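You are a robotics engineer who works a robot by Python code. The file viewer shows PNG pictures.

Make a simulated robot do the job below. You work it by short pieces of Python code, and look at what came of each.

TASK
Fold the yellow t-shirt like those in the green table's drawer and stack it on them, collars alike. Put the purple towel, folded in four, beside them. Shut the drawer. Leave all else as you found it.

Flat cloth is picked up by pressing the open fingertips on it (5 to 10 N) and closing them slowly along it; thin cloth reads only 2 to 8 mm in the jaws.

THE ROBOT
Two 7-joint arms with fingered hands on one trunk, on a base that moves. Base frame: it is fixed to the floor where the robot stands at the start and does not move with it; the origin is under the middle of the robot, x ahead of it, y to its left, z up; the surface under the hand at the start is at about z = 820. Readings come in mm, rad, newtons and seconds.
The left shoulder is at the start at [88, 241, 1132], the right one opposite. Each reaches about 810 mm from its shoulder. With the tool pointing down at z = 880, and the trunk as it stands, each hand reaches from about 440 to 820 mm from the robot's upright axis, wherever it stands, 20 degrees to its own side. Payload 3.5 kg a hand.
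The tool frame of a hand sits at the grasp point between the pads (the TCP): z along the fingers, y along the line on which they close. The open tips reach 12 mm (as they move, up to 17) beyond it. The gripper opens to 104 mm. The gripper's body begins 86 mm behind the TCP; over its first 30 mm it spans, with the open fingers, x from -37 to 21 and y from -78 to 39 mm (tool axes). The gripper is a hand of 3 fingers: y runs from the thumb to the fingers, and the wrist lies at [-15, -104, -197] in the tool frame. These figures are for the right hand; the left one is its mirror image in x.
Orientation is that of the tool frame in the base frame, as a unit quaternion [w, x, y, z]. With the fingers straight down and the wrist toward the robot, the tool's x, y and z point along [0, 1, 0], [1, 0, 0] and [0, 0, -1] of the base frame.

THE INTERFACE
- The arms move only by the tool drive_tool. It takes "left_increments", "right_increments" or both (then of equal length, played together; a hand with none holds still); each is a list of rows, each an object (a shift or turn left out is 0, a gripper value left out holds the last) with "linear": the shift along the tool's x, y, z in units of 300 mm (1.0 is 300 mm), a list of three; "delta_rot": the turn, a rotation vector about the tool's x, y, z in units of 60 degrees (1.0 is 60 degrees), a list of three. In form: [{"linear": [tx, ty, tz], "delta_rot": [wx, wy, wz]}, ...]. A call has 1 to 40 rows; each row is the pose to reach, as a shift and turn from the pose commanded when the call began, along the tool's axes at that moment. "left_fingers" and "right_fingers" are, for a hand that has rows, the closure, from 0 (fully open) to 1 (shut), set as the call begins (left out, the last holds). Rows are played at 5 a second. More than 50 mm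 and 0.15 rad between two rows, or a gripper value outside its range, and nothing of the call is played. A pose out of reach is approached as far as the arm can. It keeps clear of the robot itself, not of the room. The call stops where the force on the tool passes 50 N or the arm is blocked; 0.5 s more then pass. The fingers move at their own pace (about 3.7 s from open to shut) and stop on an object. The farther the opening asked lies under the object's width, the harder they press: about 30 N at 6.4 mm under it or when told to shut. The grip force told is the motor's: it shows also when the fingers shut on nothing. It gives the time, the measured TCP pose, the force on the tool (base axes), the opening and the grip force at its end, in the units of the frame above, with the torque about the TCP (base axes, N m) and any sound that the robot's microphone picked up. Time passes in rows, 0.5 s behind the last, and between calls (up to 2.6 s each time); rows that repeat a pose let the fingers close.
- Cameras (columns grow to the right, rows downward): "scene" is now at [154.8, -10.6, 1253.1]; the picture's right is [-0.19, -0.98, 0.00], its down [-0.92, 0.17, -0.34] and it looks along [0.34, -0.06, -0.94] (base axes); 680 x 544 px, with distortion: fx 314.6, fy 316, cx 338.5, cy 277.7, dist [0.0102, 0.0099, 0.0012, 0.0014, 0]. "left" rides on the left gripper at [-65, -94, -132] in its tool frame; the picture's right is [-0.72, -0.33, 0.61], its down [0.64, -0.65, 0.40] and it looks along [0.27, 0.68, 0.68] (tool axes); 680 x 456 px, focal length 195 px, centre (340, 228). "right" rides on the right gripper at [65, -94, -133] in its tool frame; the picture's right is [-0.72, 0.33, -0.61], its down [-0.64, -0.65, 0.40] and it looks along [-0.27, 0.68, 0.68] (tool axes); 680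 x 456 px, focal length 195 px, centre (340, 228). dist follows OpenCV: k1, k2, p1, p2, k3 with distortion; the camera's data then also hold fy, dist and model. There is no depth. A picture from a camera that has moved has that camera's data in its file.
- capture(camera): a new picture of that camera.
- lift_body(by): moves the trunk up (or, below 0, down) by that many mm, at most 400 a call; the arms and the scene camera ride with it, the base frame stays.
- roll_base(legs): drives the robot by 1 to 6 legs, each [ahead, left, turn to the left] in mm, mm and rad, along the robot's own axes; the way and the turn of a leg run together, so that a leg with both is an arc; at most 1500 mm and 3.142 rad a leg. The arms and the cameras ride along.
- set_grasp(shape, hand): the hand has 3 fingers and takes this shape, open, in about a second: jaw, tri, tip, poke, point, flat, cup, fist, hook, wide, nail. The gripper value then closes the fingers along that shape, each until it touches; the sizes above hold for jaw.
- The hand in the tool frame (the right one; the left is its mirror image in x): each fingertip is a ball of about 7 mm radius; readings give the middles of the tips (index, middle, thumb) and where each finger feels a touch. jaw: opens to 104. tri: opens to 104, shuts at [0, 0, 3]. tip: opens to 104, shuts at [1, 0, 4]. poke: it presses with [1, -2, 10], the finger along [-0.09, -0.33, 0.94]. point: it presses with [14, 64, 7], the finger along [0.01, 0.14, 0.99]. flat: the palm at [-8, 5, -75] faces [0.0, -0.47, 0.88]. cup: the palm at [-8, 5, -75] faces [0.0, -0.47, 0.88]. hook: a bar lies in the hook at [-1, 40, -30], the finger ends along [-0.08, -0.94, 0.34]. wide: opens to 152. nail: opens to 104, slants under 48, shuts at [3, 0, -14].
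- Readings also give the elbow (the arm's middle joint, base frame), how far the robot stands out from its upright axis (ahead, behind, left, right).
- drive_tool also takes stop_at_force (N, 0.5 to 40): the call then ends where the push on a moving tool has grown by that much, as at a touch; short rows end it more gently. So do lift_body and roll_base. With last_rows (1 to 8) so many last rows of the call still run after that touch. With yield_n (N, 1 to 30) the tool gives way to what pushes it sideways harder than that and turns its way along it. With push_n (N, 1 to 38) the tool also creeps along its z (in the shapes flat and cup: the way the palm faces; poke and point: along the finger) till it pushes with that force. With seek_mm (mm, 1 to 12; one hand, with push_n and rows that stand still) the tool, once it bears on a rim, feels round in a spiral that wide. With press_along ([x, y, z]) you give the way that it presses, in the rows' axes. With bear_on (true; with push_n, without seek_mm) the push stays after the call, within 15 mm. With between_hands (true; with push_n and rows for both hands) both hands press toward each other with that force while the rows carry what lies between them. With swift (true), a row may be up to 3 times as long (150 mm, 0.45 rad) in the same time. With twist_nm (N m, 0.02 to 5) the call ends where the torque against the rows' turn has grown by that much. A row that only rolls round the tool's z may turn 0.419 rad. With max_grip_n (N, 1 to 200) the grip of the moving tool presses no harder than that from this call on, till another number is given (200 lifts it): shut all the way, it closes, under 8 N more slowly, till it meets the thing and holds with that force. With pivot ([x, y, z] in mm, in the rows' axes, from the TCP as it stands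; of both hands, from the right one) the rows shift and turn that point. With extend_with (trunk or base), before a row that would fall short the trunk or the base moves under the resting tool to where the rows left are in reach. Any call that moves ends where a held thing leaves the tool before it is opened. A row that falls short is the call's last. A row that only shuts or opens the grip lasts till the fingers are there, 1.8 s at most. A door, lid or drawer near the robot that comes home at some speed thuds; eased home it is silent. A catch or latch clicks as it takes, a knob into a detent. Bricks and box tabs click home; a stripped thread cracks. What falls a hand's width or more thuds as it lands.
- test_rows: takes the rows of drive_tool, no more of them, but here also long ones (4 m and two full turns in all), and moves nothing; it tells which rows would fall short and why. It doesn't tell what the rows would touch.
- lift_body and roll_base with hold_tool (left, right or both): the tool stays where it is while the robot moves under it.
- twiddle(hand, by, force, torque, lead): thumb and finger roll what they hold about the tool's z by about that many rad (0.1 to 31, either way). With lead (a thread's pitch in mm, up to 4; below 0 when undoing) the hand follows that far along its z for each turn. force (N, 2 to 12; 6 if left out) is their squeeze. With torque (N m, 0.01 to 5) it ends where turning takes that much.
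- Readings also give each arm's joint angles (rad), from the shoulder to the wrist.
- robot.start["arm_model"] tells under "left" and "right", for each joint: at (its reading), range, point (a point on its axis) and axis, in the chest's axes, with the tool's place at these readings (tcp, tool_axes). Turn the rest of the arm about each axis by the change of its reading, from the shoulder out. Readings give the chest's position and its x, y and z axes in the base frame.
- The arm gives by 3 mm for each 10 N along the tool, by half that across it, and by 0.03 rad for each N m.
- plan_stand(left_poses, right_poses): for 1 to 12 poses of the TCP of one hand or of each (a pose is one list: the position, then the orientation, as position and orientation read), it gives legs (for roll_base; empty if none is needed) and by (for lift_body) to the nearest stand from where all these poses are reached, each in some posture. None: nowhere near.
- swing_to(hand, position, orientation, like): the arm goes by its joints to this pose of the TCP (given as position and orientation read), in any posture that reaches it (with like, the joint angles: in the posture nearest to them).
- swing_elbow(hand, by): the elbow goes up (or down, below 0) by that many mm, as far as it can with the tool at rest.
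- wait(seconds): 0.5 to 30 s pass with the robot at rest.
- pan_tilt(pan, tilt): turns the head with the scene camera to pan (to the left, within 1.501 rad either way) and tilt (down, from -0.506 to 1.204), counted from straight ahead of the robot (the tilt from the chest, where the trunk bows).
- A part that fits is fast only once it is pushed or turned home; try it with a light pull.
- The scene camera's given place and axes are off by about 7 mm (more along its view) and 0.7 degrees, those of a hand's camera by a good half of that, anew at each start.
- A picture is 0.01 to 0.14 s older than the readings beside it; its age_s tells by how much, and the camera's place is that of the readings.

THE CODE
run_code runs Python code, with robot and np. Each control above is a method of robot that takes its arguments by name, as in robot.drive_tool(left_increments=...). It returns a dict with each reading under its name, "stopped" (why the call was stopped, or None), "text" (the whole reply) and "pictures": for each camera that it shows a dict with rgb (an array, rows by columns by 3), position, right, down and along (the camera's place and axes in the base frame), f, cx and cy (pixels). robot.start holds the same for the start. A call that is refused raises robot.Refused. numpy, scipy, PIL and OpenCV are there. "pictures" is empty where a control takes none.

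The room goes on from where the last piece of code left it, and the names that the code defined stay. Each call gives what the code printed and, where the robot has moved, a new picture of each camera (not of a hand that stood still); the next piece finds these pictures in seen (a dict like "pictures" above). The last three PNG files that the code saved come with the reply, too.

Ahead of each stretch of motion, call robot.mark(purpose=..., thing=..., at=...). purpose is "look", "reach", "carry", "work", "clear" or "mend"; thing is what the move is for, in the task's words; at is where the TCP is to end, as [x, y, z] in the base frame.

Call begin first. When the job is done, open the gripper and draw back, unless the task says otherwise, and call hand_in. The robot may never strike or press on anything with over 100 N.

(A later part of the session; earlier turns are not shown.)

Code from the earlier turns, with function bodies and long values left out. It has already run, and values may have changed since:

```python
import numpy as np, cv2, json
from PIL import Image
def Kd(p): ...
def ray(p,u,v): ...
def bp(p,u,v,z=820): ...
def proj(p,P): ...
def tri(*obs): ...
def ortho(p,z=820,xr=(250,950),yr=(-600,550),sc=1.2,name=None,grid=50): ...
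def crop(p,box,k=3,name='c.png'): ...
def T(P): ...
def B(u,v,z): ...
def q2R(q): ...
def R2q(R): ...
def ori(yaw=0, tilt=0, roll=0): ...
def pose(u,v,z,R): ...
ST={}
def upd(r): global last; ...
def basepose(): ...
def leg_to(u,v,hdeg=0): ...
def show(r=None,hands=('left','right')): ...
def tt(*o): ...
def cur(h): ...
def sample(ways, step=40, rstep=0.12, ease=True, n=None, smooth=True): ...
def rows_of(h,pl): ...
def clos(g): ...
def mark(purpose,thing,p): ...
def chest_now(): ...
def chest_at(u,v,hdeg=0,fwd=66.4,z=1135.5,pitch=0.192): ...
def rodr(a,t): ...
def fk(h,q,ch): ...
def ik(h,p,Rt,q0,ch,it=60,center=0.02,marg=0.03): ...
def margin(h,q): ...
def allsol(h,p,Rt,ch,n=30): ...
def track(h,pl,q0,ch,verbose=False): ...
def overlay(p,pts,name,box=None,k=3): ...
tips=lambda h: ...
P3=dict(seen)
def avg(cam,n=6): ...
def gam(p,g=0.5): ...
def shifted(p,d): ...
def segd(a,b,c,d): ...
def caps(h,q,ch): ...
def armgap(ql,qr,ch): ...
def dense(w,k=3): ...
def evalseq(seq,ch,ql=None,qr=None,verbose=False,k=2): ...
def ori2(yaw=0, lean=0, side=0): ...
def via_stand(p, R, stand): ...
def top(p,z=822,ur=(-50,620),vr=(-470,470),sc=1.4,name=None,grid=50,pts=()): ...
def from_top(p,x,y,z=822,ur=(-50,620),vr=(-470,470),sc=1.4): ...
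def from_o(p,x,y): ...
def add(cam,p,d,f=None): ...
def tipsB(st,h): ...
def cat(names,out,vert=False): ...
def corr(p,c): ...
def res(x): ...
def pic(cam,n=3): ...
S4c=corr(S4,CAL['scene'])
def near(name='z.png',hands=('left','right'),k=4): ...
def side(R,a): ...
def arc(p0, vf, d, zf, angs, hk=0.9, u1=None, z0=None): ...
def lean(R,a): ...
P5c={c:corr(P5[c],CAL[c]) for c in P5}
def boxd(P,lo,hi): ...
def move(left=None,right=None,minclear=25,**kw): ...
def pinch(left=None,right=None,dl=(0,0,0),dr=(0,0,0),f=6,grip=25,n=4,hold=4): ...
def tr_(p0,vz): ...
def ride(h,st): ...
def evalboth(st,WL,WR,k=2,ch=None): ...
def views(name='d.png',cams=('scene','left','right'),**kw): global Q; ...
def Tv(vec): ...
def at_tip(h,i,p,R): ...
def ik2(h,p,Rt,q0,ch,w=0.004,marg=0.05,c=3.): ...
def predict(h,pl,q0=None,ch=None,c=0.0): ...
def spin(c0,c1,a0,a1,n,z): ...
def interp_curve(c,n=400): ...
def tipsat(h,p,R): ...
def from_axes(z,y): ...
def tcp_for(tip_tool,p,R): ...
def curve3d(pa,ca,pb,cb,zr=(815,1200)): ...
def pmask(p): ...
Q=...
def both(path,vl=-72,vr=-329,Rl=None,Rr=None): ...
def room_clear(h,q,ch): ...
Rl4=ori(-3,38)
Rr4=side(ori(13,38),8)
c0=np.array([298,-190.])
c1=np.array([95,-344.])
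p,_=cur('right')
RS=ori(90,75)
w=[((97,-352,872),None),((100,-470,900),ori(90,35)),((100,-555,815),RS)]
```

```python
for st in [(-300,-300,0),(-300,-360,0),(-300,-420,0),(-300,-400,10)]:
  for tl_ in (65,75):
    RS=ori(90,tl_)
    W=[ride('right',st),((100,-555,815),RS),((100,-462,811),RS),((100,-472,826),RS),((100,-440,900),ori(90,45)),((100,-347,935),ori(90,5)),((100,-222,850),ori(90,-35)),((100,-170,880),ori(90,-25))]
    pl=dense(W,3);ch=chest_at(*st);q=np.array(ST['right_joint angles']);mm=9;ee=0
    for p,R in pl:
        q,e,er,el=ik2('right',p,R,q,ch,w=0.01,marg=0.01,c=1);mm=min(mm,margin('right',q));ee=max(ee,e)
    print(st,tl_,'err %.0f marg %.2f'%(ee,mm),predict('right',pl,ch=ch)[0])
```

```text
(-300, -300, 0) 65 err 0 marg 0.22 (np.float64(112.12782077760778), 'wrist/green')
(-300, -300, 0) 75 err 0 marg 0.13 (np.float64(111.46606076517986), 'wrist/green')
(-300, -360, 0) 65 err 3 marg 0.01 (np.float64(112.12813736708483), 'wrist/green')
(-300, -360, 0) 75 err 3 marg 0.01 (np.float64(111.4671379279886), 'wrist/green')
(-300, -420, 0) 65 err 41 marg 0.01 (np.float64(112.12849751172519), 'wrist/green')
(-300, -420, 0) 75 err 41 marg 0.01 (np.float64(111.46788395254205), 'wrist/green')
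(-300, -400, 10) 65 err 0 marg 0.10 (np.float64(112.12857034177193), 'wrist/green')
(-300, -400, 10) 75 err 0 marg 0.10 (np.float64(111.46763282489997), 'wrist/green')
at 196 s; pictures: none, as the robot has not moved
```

```python
RS=ori(90,72)
upd(robot.roll_base(legs=[leg_to(-300,-300,0)]));show(hands=('right',))
w=[((100,-535,872),ori(90,35)),((100,-555,815),RS)]
move(right=w,rf=clos(65),step=30)
Q={c:pic(c,2) for c in ('scene','left','right')}
crop(gam(Q['right'],.6),(200,130,460,400),3,'a.png');crop(gam(Q['scene'],.6),(400,300,600,500),3,'b.png');cat(['a.png','b.png'],'c.png')
```

```text
t 197.6 stopped None base [-296.8 -293.6   -0.2] chest [-10.5, -222.0, 1136.4] trunk [-230.0, 524.0]
  right T [  94.6 -482.3  870.1] F [ 0.1 -0.2  0.4] gap 94.9 grip 0.1 elbow [ -77.4 -798.3 1055. ] q [1.16, 1.12, -1.1, 2.13, 1.72, -1.11, -0.7]
t 200.5 stopped None base [-296.8 -294.    -0.2] chest [-10.8, -222.7, 1136.9] trunk [-230.0, 524.0]
  right T [ 100.  -555.2  814.4] F [-2.5 -1.3  0.6] gap 67.3 grip 0.0 elbow [-120.5 -732.5  919. ] q [0.49, 0.74, -0.54, 0.97, 2.76, -1.8, -2.01]
  extra {"right joints allow a turn about the tool's z of": [2.094, -0.524]}
at 200 s; pictures: scene, right, left, c.png
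```

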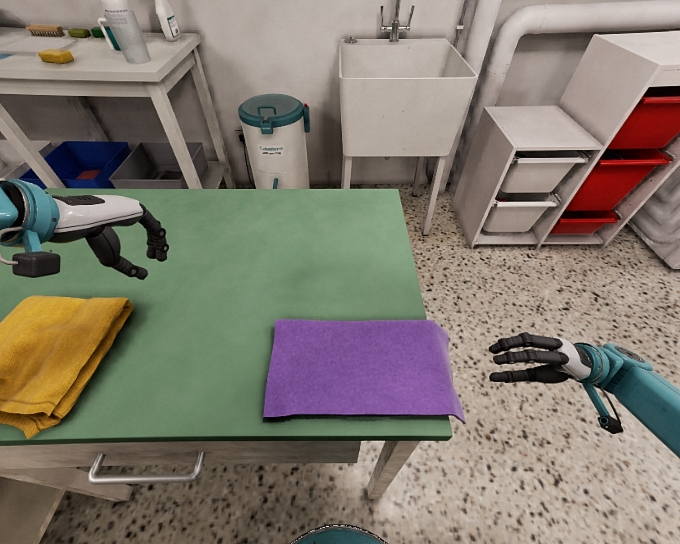

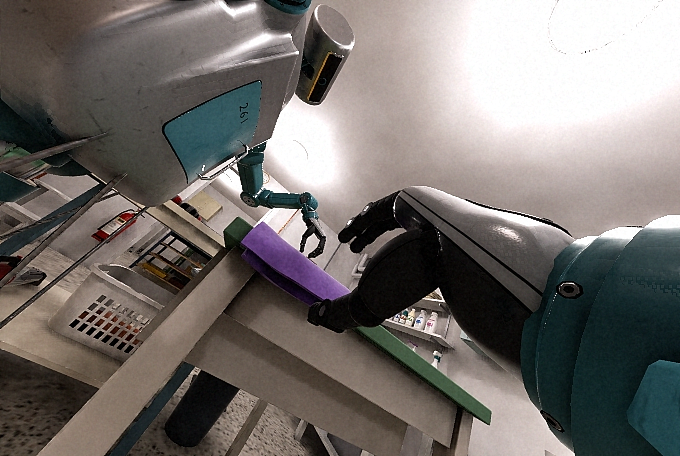

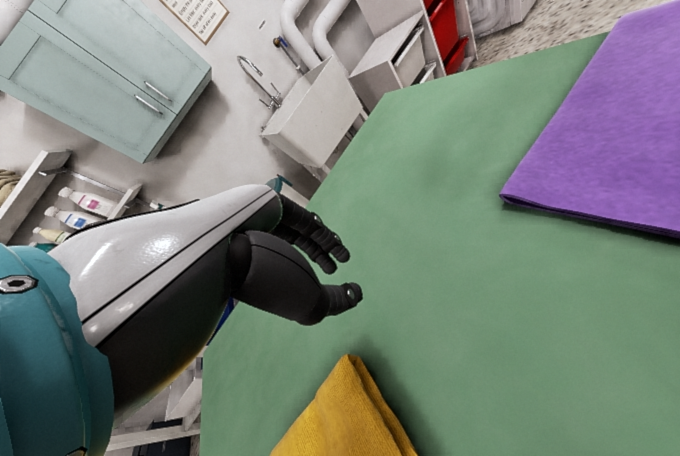

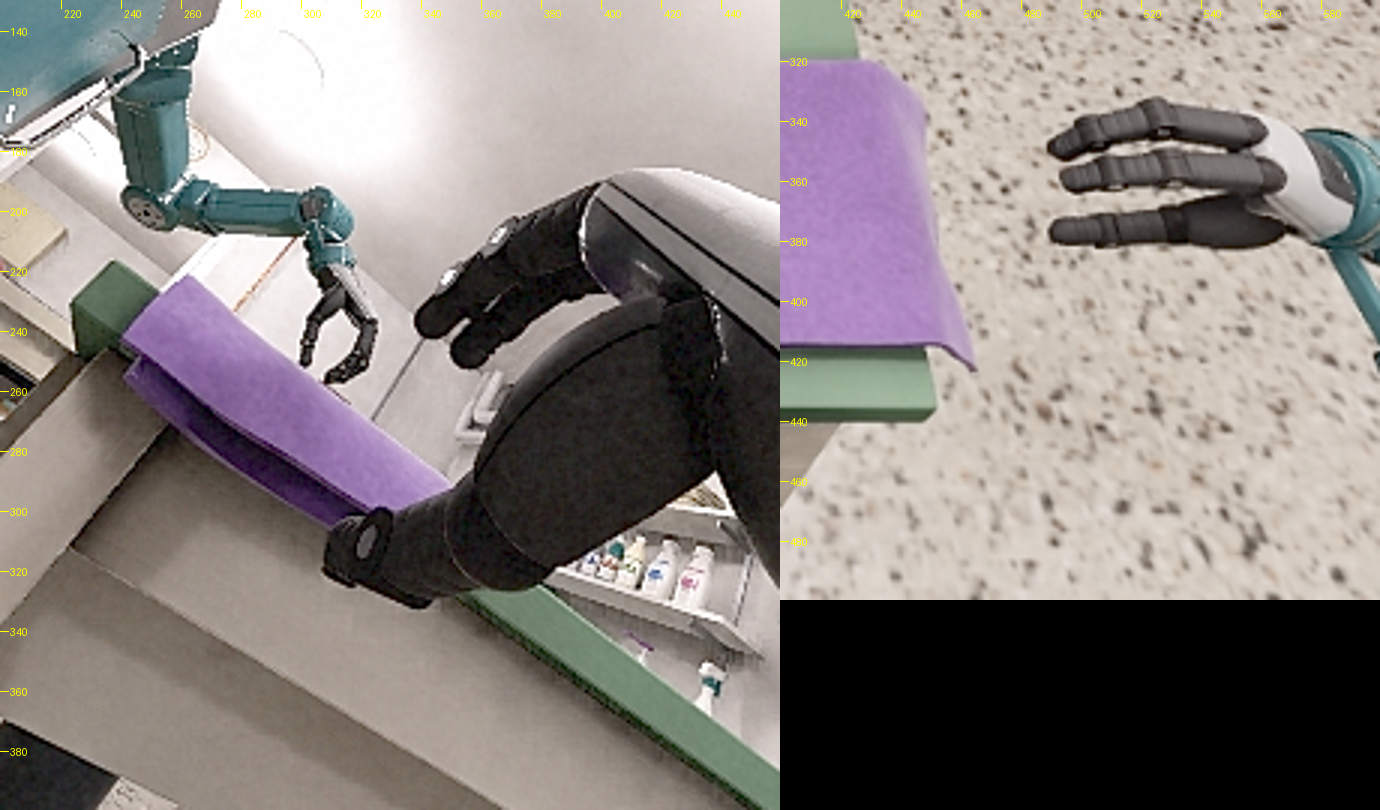

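```python
print('top corner');tt((Q['right'],240,242),(Q['scene'],465,423))
print('table corner top');tt((Q['right'],238,216.5),(Q['scene'],452,435))
def onv(p,uv,v):
    o,r_=ray(p,*uv);o=T(o);r_=Tv(r_);return o+r_*(v-o[1])/r_[1]
for uv in [(241,254),(270,279),(310,305)]: print('low',[onv(Q['right'],uv,v) for v in (-465,-475,-485)])
for uv in [(275,268),(305,290),(320,299)]: print('top',[onv(Q['right'],uv,v) for v in (-475,-485,-495)])
print('side',[onv(Q['right'],uv,-455) for uv in [(360,332),(400,364),(400,345)]])
print([T(bp(Q['scene'],*uv,z)) for uv,z in [((453,380),795),((449,340),805),((263,416),830),((276,320),835),((268,368),830),((330,414),828),((440,414),828)]])
crop(gam(Q['right'],.5),(225,210,345,330),8,'a.png')
```

```text
top corner
[  21.3 -487.5  792.4] [0.7, 0.7]
table corner top
[  -2.  -455.7  818.2] [0.6, 0.6]
low [array([  29.1, -465. ,  785.2]), array([  29.2, -475. ,  784.3]), array([  29.3, -485. ,  783.5])]
low [array([  72.3, -465. ,  781.2]), array([  70.7, -475. ,  780.5]), array([  69.1, -485. ,  779.9])]
low [array([ 132.6, -465. ,  783.2]), array([ 128.6, -475. ,  782.4]), array([ 124.5, -485. ,  781.7])]
top [array([  67.5, -475. ,  793.2]), array([  66.1, -485. ,  792. ]), array([  64.6, -495. ,  790.8])]
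top [array([ 112.7, -475. ,  793. ]), array([ 109.3, -485. ,  791.8]), array([ 105.9, -495. ,  790.6])]
top [array([ 135.8, -475. ,  794.8]), array([ 131.4, -485. ,  793.5]), array([ 127. , -495. ,  792.3])]
side [array([ 225.5, -455. ,  793. ]), array([ 318.7, -455. ,  789.3]), array([ 305.5, -455. ,  812.5])]
[array([  86.6, -484.9,  795. ]), array([ 153.8, -491.5,  805. ]), array([  19.4, -193.3,  830. ]), array([ 175.1, -191.8,  835. ]), array([  90.3, -189.8,  830. ]), array([  22.6, -287.2,  828. ]), array([  23.1, -442.3,  828. ])]
at 200 s; pictures: a.png
```

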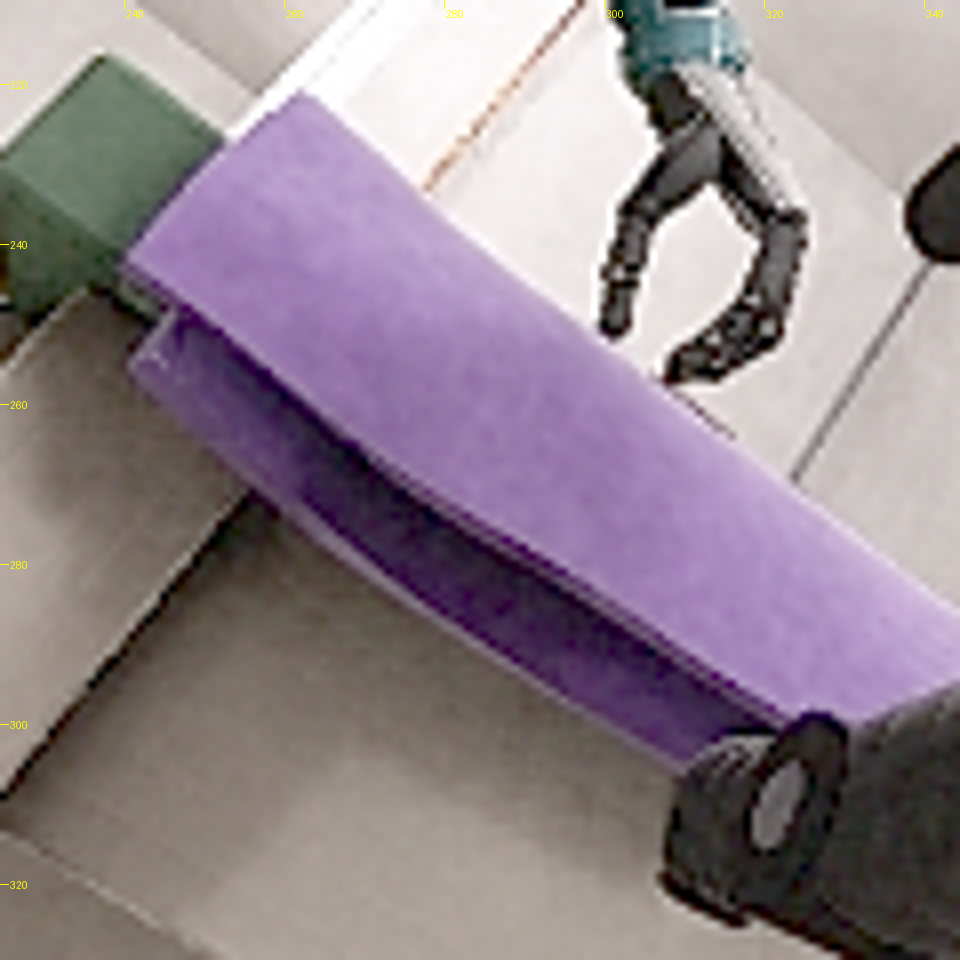

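```python
w=[(at_tip('right',2,q,RS),RS) for q in [(100,-515,767),(100,-459,767),(100,-467,784),(100,-472,801)]]
mark("reach","purple towel, short end",(100,-475,827))
move(right=w,step=13)
move(right=[((100,-475,827),RS)],n=11,ease=False,hold=3,rf=1,max_grip_n=25)
Q={c:pic(c,2) for c in ('scene','left','right')}
crop(gam(Q['right'],.5),(220,150,420,350),4,'a.png');crop(gam(Q['scene'],.6),(400,300,540,450),4,'b.png');cat(['a.png','b.png'],'c.png')
```

```text
t 203.9 stopped None base [-296.7 -294.    -0.2] chest [-10.9, -222.7, 1136.6] trunk [-230.0, 524.0]
  right T [ 101.1 -462.5  840.2] F [-2.2 -1.3  0.3] gap 67.3 grip 0.2 elbow [-152.8 -696.8  881. ] q [0.32, 0.58, -0.28, 1.37, 2.51, -1.52, -1.79]
  extra {"right joints allow a turn about the tool's z of": [1.745, -1.571]}
t 207.2 stopped None base [-296.8 -294.    -0.2] chest [-11.0, -222.8, 1136.6] trunk [-230.0, 524.0]
  right T [ 100.3 -475.   827. ] F [-2.3 -2.8  1.8] gap 0.0 grip 24.9 elbow [-149.3 -694.4  881. ] q [0.33, 0.57, -0.27, 1.28, 2.51, -1.59, -1.83]
  extra {'left_mean force': [-0.03, 1.14, 0.36], 'right_mean force': [-2.82, -1.19, 2.33], "right joints allow a turn about the tool's z of": [1.92, -1.396]}
at 208 s; pictures: scene, right, c.png
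```

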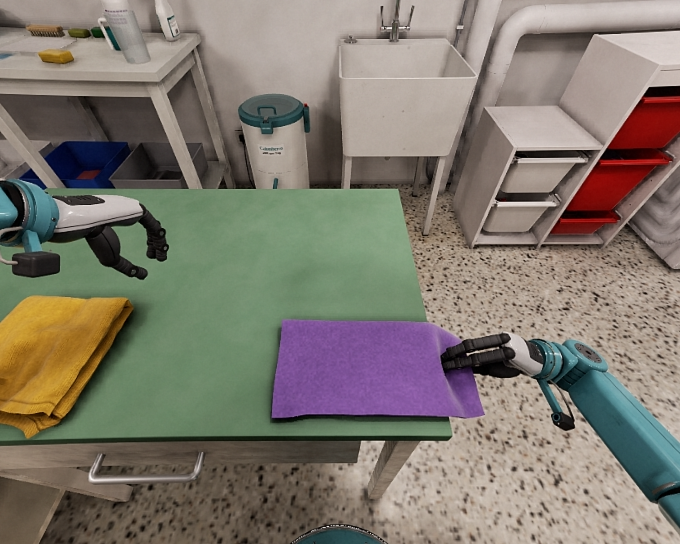

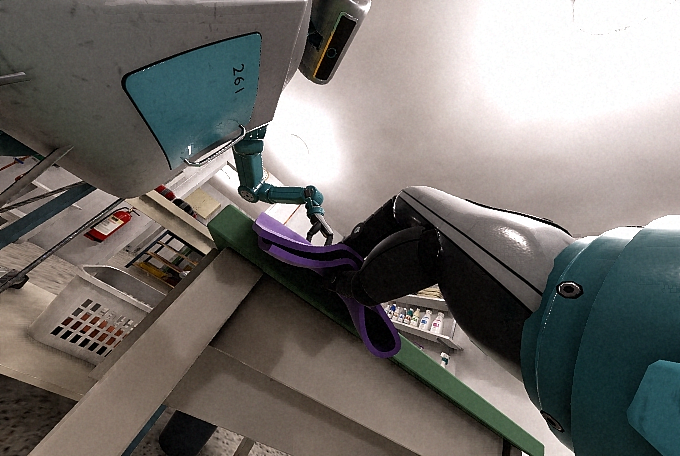

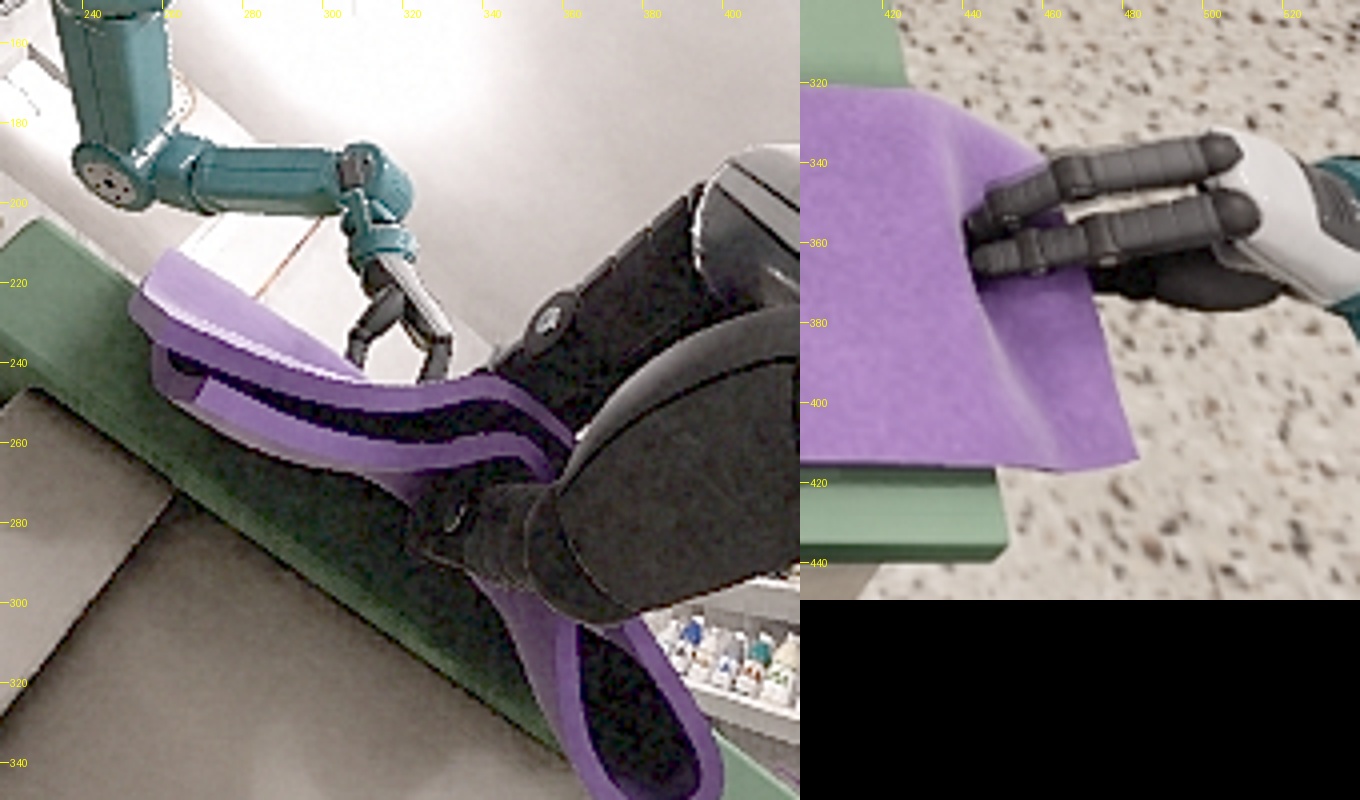

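```python
print([T(bp(Q['scene'],*uv,z)) for uv,z in [((272,417),830),((282,320),835),((277,368),830),((484,414),832)]])
w=[((100,-455,875),ori(90,55)),((100,-410,914),ori(90,28)),((100,-360,924),ori(90,0)),((100,-302,900),ori(90,-24)),((100,-256,860),ori(90,-44))]
mark("work","purple towel, second fold",w[-1][0])
move(right=w,step=22,rstep=0.12)
views(z=832,vr=(-480,-120),ur=(-30,260),sc=1.25)
crop(gam(Q['scene'],.6),(240,280,440,440),5,'a.png')
```

```text
[array([  18. , -206.3,  830. ]), array([ 175. , -202.3,  835. ]), array([  90.2, -203.9,  830. ]), array([  22.2, -502.1,  832. ])]
t 211.7 stopped None base [-296.8 -294.    -0.2] chest [-10.9, -222.7, 1136.2] trunk [-230.0, 524.0]
  right T [  99.1 -255.6  859.2] F [0.4 1.2 1.1] gap 0.0 grip 25.4 elbow [  77.6 -470.9 1076. ] q [1.57, -0.14, -1.56, 1.42, 1.36, -1.71, -0.02]
  extra {"right joints allow a turn about the tool's z of": [1.396, -0.873]}
at 212 s; pictures: scene, right, d.png, a.png
```

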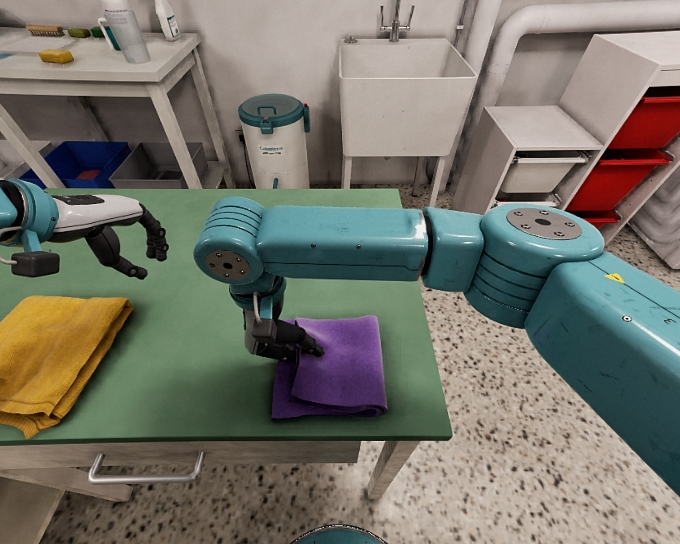

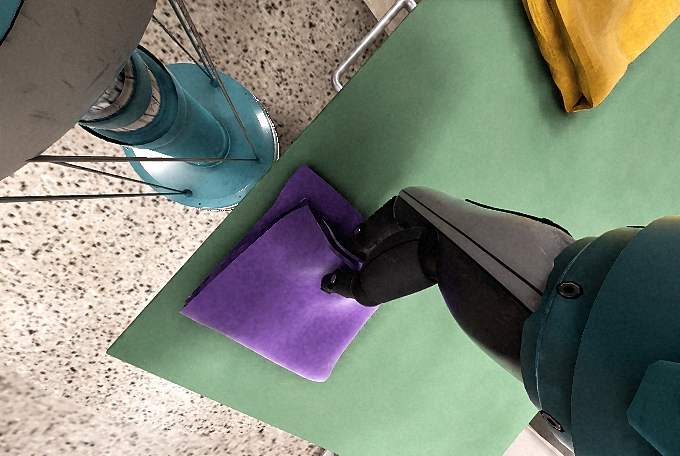

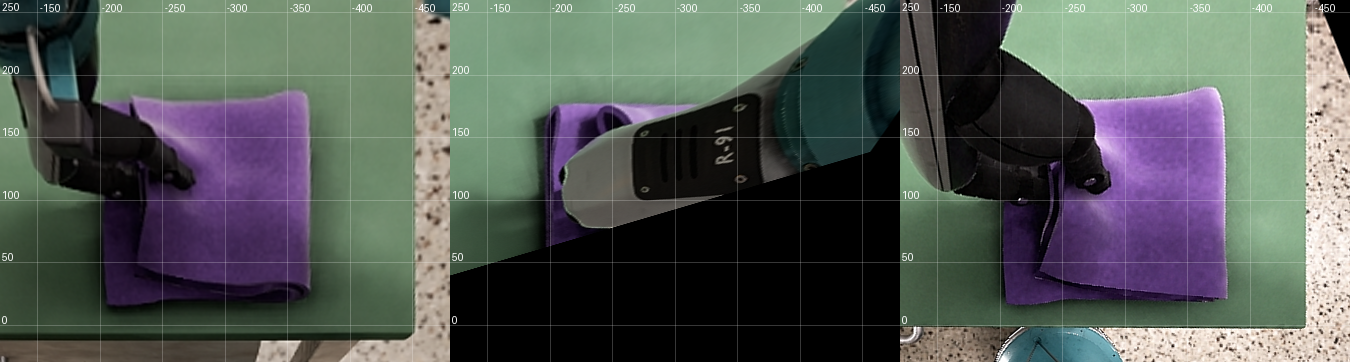

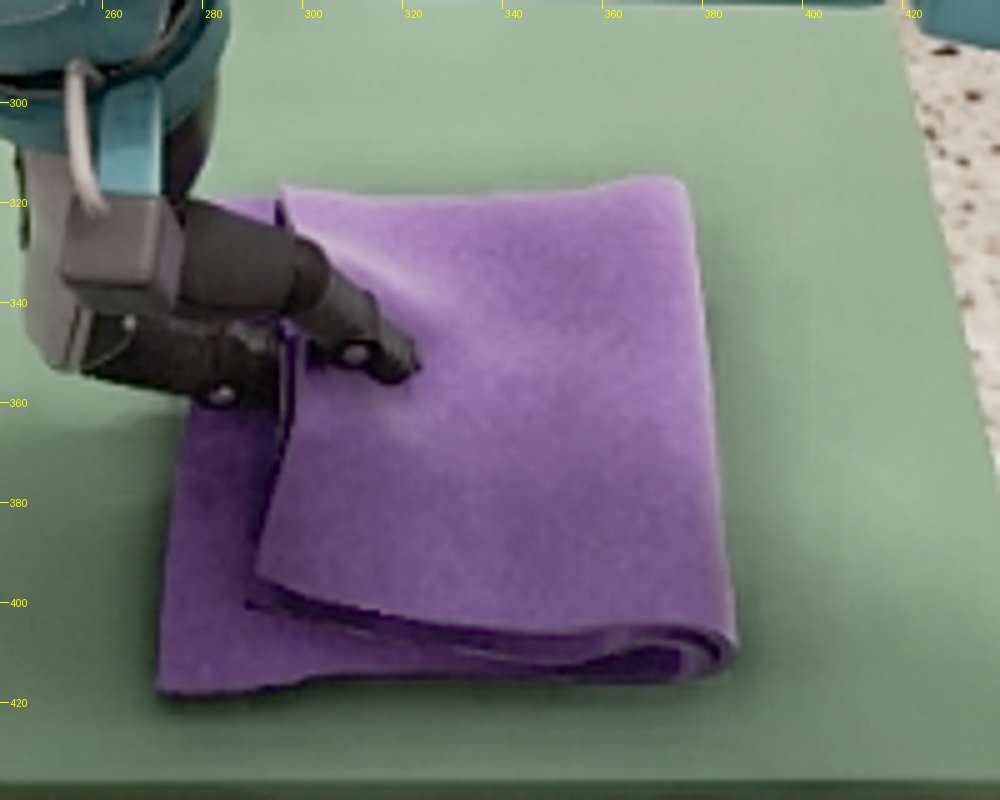

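```python
print('top corner');tt((Q['scene'],291,394.5),(Q['right'],308,203.5))
print('second');tt((Q['scene'],288.5,400.5),(Q['right'],305,199))
print('bottom');tt((Q['scene'],271.5,417.5),(Q['right'],304,165.5))
print('far top',[T(bp(Q['scene'],296,317,z)) for z in (850,860)], 'fold',[T(bp(Q['scene'],*uv,835)) for uv in [(387,408),(378,322)]])
```

```text
top corner
[  44.  -230.8  842.7] [1.0, 1.0]
second
[  39.2 -228.1  834.7] [0.5, 0.5]
bottom
[  18.6 -205.1  826.3] [0.1, 0.1]
far top [array([ 170.8, -228.2,  850. ]), array([ 164.1, -229.9,  860. ])] fold [array([  28.6, -367.4,  835. ]), array([ 170.8, -366.7,  835. ])]
at 212 s; pictures: none, as the robot has not moved
```

```python
R50=ori(90,-50)
move(right=[((94,-236,855),R50)],n=3)
mark("clear","purple towel",(90,-150,920))
move(right=[(None,None)],n=1,rf=clos(20),quiet=True)
move(right=[((94,-205,857),R50),((94,-178,862),ori(90,-46)),((85,-160,900),ori(80,-25)),((60,-190,935),ori(55,-5))],left=[((200,30,965),None)]+[(None,None)]*3,step=20)
views(z=836,vr=(-480,-120),ur=(-30,260),sc=1.25)
crop(gam(Q['scene'],.6),(240,280,440,440),5,'a.png')
```

```text
t 213.0 stopped None base [-296.8 -294.    -0.2] chest [-10.8, -222.9, 1136.2] trunk [-230.0, 524.0]
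  right T [  93.9 -236.1  856. ] F [0.9 1.5 0. ] gap 0.0 grip 25.0 elbow [  64.3 -428.9 1077. ] q [1.57, -0.28, -1.59, 1.23, 1.37, -1.76, -0.06]
  extra {"right joints allow a turn about the tool's z of": [1.047, -0.524]}
Traceback (most recent call last):
  File "code99", line 6, in <module>
    move(right=[((94,-205,857),R50),((94,-178,862),ori(90,-46)),((85,-160,900),ori(80,-25)),((60,-190,935),ori(55,-5))],left=[((200,30,965),None)]+[(None,None)]*3,step=20)
    ~~~~^^^^^^^^^^^^^^^^^^^^^^^^^^^^^^^^^^^^^^^^^^^^^^^^^^^^^^^^^^^^^^^^^^^^^^^^^^^^^^^^^^^^^^^^^^^^^^^^^^^^^^^^^^^^^^^^^^^^^^^^^^^^^^^^^^^^^^^^^^^^^^^^^^^^^^^^^^^^^^^^^^^
  File "code41", line 35, in move
    if 'short' in t['text'] and not kw.pop('force',False): raise RuntimeError(t['text'][:400])
                                                           ^^^^^^^^^^^^^^^^^^^^^^^^^^^^^^^^^^^
RuntimeError: right hand would fall short: row 4, 5 (row 4: joint 2 at its end (1 is at the shoulder); short by 20.0 mm and 0.052 rad; another posture of the arm reaches the last pose; with extend_with the robot looks for a place from which the rows are in reach)
left fingertips at the last pose, as now bent (base frame): [[518.0, -90.0, 963.0], [530.0, -78.0, 963.0], [496.0, -63.0, 961.0]]
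right fingertips at
at 214 s; pictures: scene, right
```

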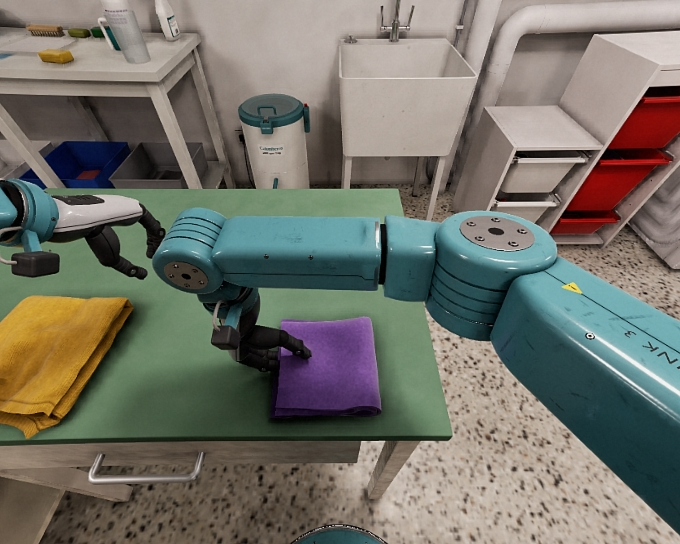

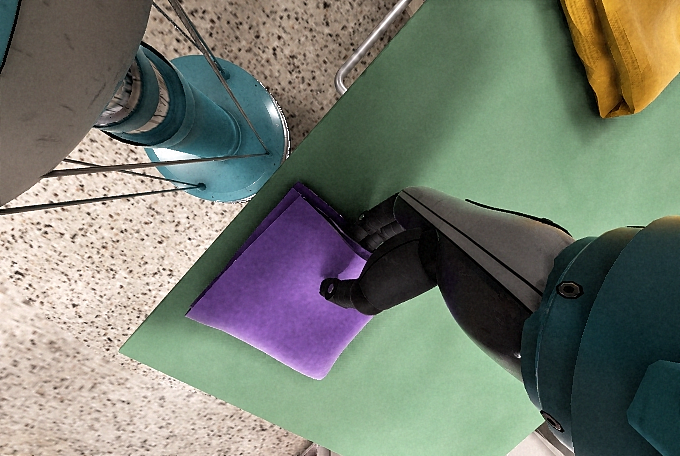

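```python
w=[((94,-208,857),ori(90,-44)),((94,-180,860),ori(88,-35)),((88,-168,900),ori(75,-15)),((60,-200,940),ori(50,0))]
move(right=w,left=[((200,30,965),None)]+[(None,None)]*3,step=20)
views(z=836,vr=(-480,-120),ur=(-30,260),sc=1.25)
crop(gam(Q['scene'],.6),(240,280,440,440),5,'a.png')
```

```text
t 217.4 stopped None base [-296.7 -294.    -0.2] chest [-10.7, -222.8, 1136.0] trunk [-230.0, 524.0]
  left T [200.2  29.9 964.9] F [0.4 0.1 0.3] gap 19.2 grip 0.0 elbow [-139.8  235.5 1105. ] q [1.1, 1.4, -0.78, 2.11, 1.31, -1.06, 0.36]
  right T [  60.6 -199.8  939.3] F [0.3 0.4 0. ] gap 21.4 grip 0.0 elbow [  88.6 -553.6 1094. ] q [1.62, 0.14, -1.45, 2.14, 0.93, -1.43, 1.1]
  extra {"left joints allow a turn about the tool's z of": [3.316, -2.443], "right joints allow a turn about the tool's z of": [1.745, -2.793]}
at 217 s; pictures: scene, right, left, d.png, a.png
```

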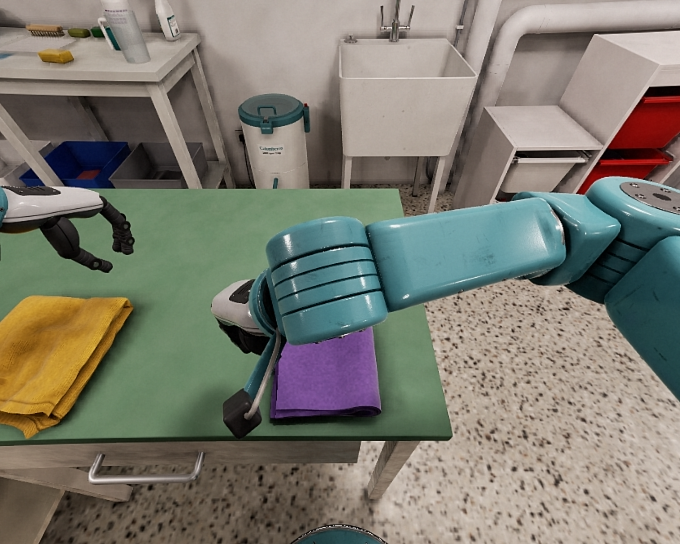

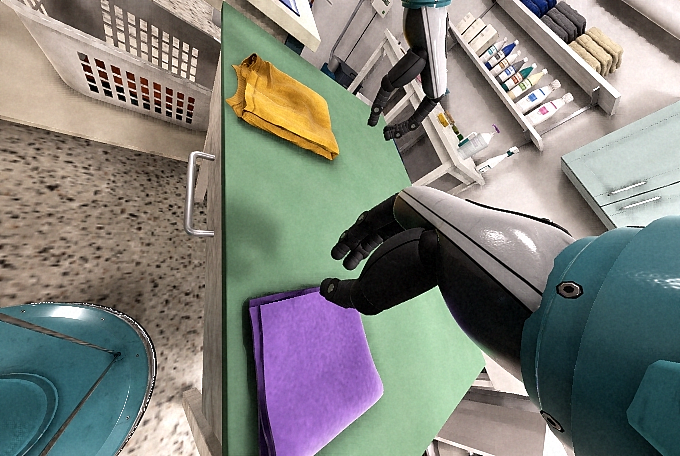

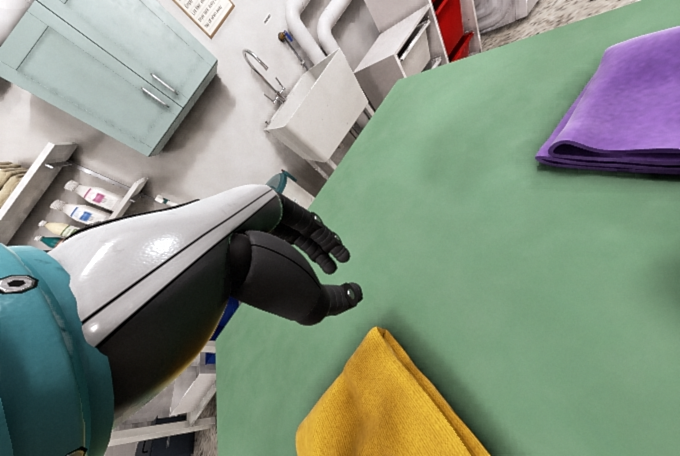

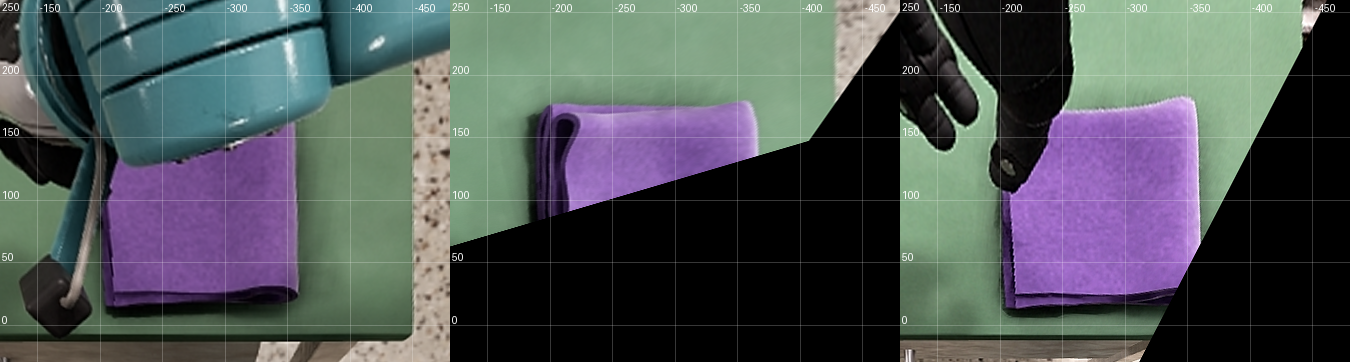

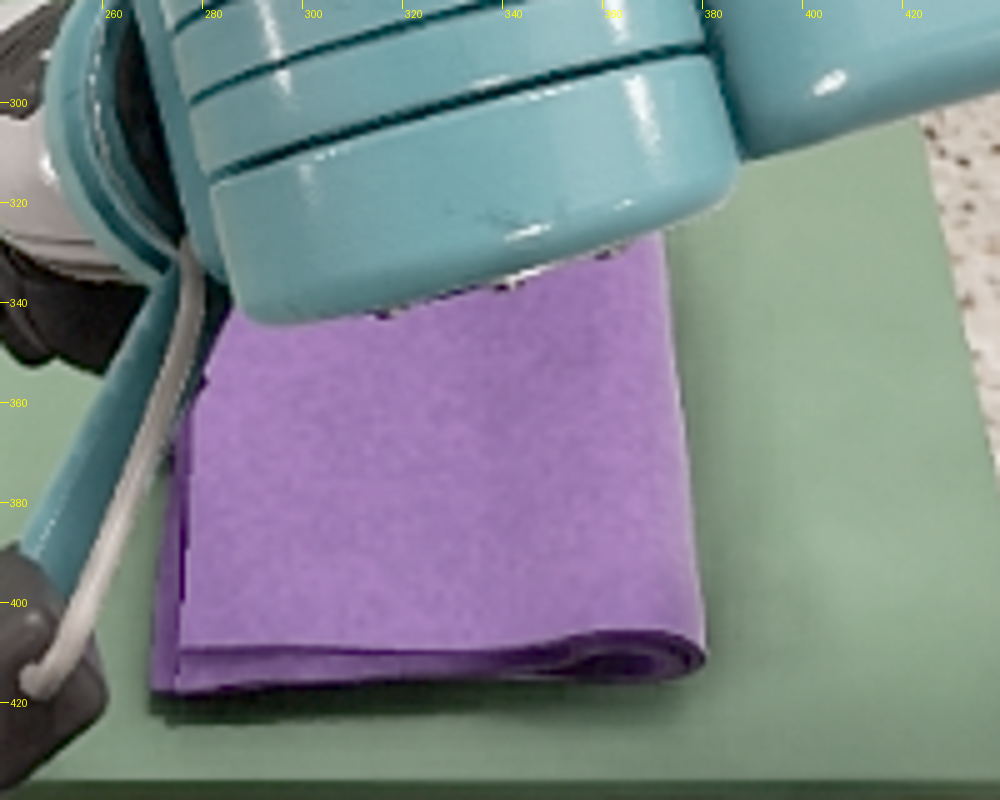

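```python
import inspect, time
show()
print(basepose())
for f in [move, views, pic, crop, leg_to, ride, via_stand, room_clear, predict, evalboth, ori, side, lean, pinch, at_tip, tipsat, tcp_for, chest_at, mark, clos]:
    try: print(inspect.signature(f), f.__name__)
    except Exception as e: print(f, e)
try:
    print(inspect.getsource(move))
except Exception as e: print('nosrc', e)
views()
```

```text
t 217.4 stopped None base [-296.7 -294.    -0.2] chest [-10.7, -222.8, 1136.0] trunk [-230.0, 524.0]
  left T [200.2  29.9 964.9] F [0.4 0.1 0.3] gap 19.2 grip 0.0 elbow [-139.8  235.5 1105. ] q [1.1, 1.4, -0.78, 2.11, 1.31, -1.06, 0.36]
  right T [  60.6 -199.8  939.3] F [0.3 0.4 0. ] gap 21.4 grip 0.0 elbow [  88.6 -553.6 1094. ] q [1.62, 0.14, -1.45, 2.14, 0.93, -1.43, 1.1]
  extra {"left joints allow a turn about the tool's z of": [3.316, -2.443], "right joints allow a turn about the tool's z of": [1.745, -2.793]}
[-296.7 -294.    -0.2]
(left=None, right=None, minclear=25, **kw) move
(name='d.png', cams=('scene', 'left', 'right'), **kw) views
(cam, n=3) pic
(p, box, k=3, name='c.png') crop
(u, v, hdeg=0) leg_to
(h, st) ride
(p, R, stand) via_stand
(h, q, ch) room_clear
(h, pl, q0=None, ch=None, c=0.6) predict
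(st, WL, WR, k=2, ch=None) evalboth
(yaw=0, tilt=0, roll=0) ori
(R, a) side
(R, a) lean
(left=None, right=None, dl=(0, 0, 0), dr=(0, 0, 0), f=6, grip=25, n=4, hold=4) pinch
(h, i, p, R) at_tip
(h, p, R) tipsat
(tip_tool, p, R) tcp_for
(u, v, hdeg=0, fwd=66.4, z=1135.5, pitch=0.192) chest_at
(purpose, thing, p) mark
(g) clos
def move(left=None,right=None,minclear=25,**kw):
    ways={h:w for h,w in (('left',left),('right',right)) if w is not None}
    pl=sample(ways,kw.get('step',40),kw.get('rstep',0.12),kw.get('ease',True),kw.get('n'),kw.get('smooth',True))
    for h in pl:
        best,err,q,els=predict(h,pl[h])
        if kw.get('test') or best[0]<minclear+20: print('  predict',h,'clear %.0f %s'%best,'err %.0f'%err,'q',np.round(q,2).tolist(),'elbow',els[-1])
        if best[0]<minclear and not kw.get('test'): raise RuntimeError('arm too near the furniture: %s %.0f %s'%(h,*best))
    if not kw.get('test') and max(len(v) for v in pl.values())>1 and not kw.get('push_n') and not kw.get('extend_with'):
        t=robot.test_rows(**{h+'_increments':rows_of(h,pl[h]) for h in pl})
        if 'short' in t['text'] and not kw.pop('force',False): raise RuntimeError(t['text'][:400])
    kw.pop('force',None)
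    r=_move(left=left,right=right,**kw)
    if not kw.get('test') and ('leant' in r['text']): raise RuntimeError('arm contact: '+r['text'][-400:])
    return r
at 217 s; pictures: none, as the robot has not moved
```

View /tmp/d.png

```text
The path /tmp/d.png does not exist. Please provide a valid path.
```

```python
import os
views(z=835,vr=(-450,350),ur=(-80,330),sc=1.1)
cat([ (Image.fromarray(Q[c]['rgb']).save(c+'r.png') or c+'r.png') for c in Q],'raw.png')
Image.open('d.png').save('d.png');Image.open('raw.png').save('raw.png')
print(os.getcwd())
```

```text
/workdir/runs/start0
at 217 s; pictures: none, as the robot has not moved
```

View /workdir/runs/start0/d.png

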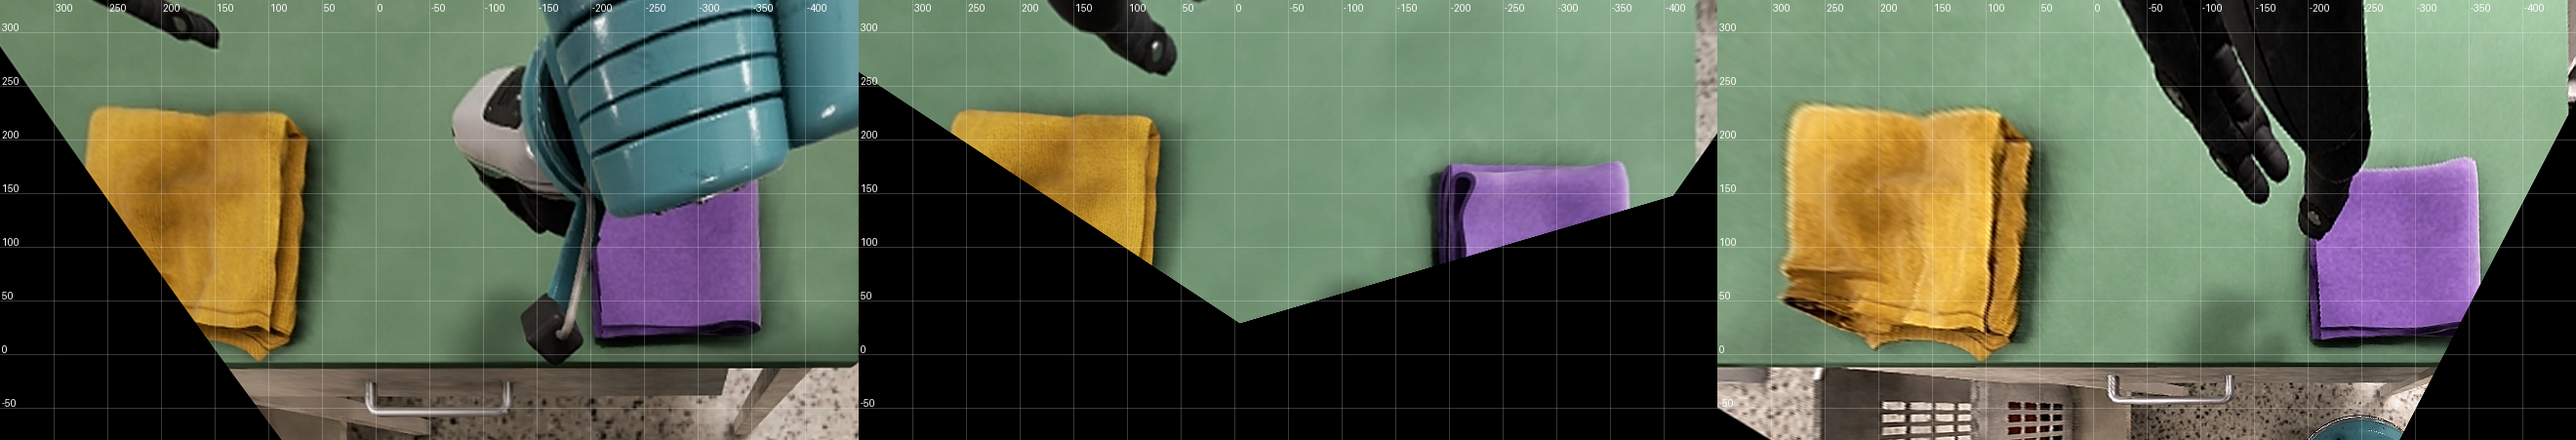

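View /workdir/runs/start0/raw.png

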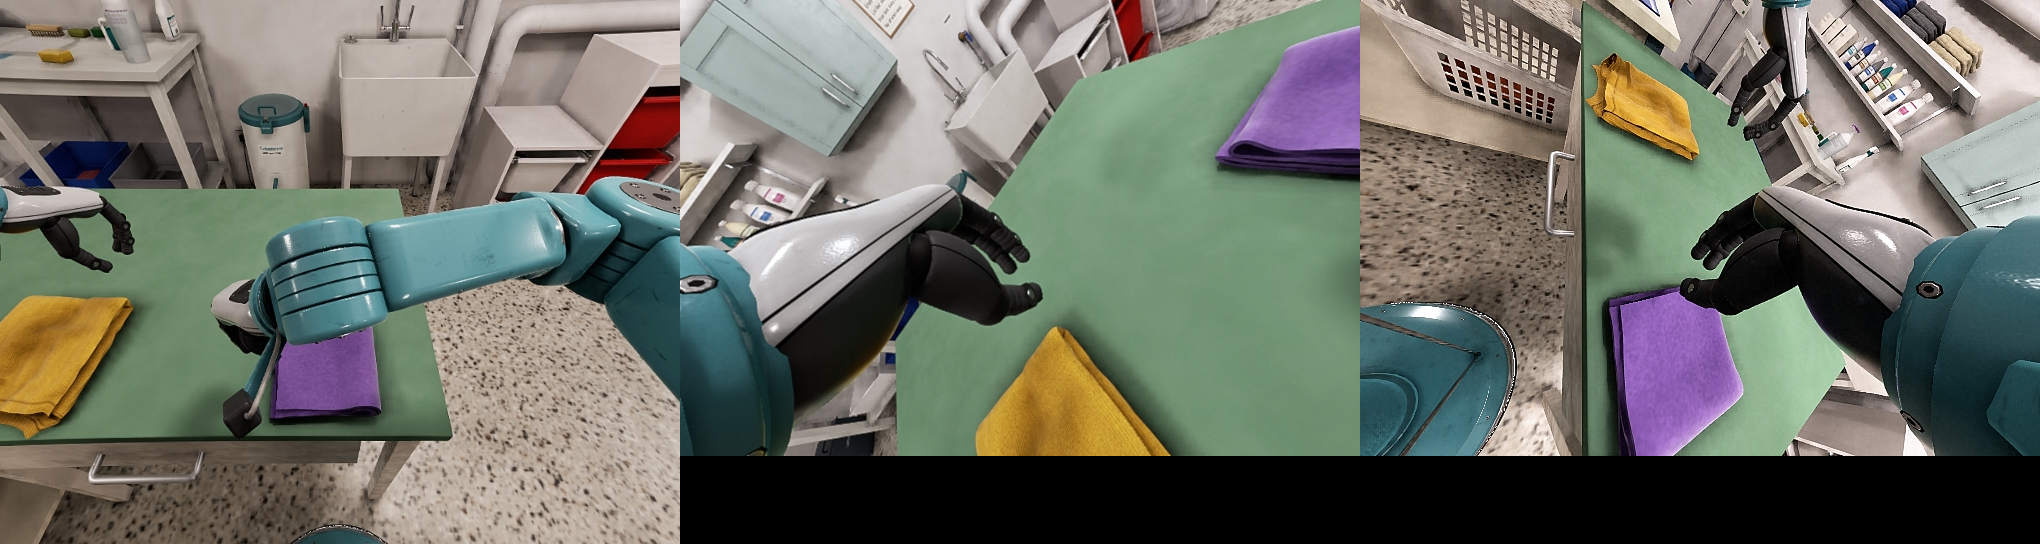

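```python
import glob
fs=sorted(glob.glob('*.png'),key=os.path.getmtime)
print([(f,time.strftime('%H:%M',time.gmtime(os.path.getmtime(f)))) for f in fs])
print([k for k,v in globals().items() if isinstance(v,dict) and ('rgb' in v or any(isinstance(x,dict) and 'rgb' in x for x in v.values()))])
```

```text
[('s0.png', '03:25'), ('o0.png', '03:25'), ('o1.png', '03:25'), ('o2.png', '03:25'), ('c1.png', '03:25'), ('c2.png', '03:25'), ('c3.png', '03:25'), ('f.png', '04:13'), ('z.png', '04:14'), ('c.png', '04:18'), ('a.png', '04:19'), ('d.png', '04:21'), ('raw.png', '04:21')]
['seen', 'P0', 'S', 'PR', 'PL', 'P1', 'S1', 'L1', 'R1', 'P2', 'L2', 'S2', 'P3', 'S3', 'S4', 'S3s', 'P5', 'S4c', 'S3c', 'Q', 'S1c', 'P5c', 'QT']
at 217 s; pictures: none, as the robot has not moved
```

```python
ns=[]
for k in ['S2','S3c','S4c']:
    Image.fromarray(globals()[k]['rgb']).save(k+'.png');ns.append(k+'.png');print(k,T(globals()[k]['position']))
cat(ns,'raw.png')
print(type(P5c), list(P5c)[:5], list(P3)[:5])
```

```text
S2 [-514.2  -77.3 1279.4]
S3c [-632.3  -77.9 1288.1]
S4c [-522.7  -77.9 1287.9]
<class 'dict'> ['scene', 'left', 'right'] ['scene', 'right', 'left']
at 217 s; pictures: none, as the robot has not moved
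```

View /workdir/runs/start0/raw.png

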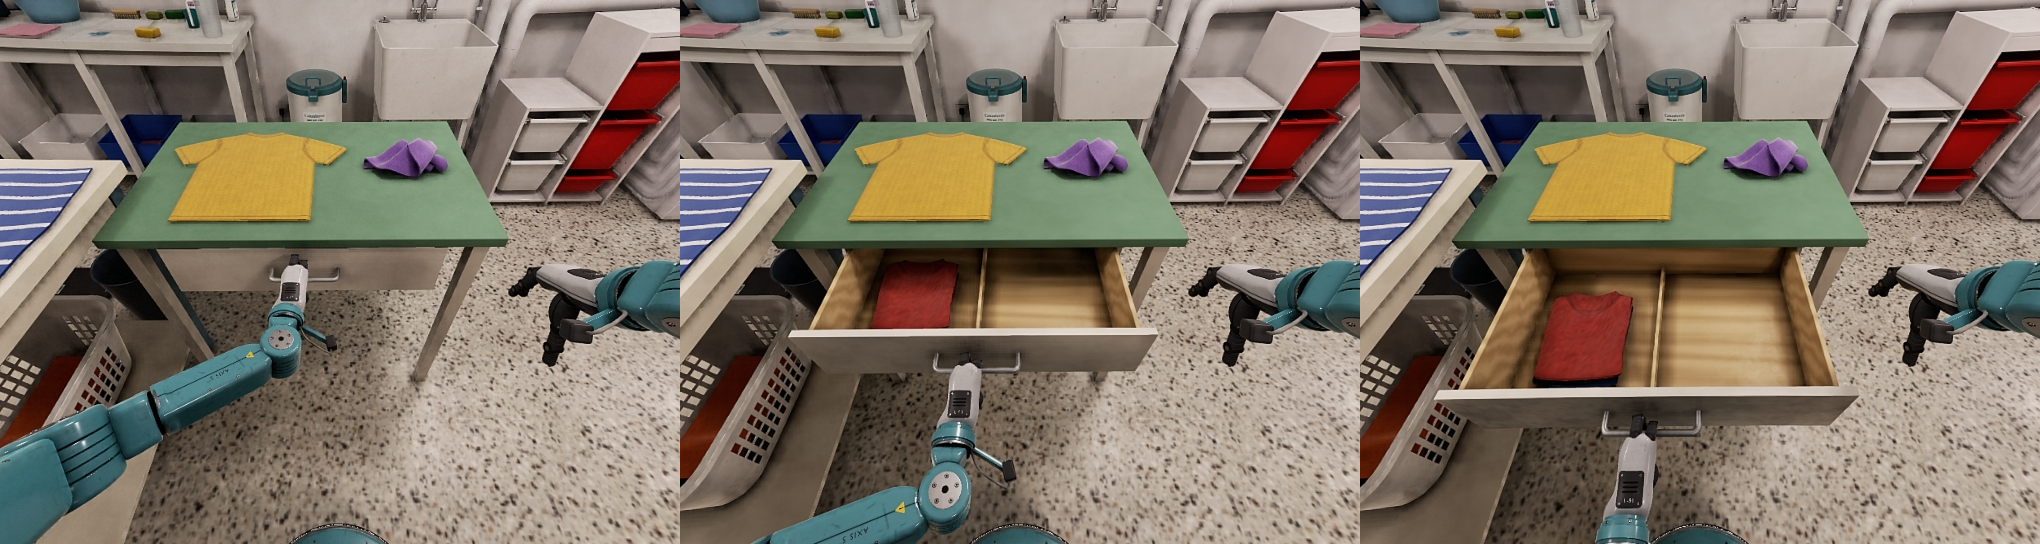

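```python
crop(gam(S4c,.7),(140,240,340,410),5,'c.png')
crop(Q['right'],(215,35,360,175),7,'a.png')
```

```text
at 217 s; pictures: c.png, a.png
```

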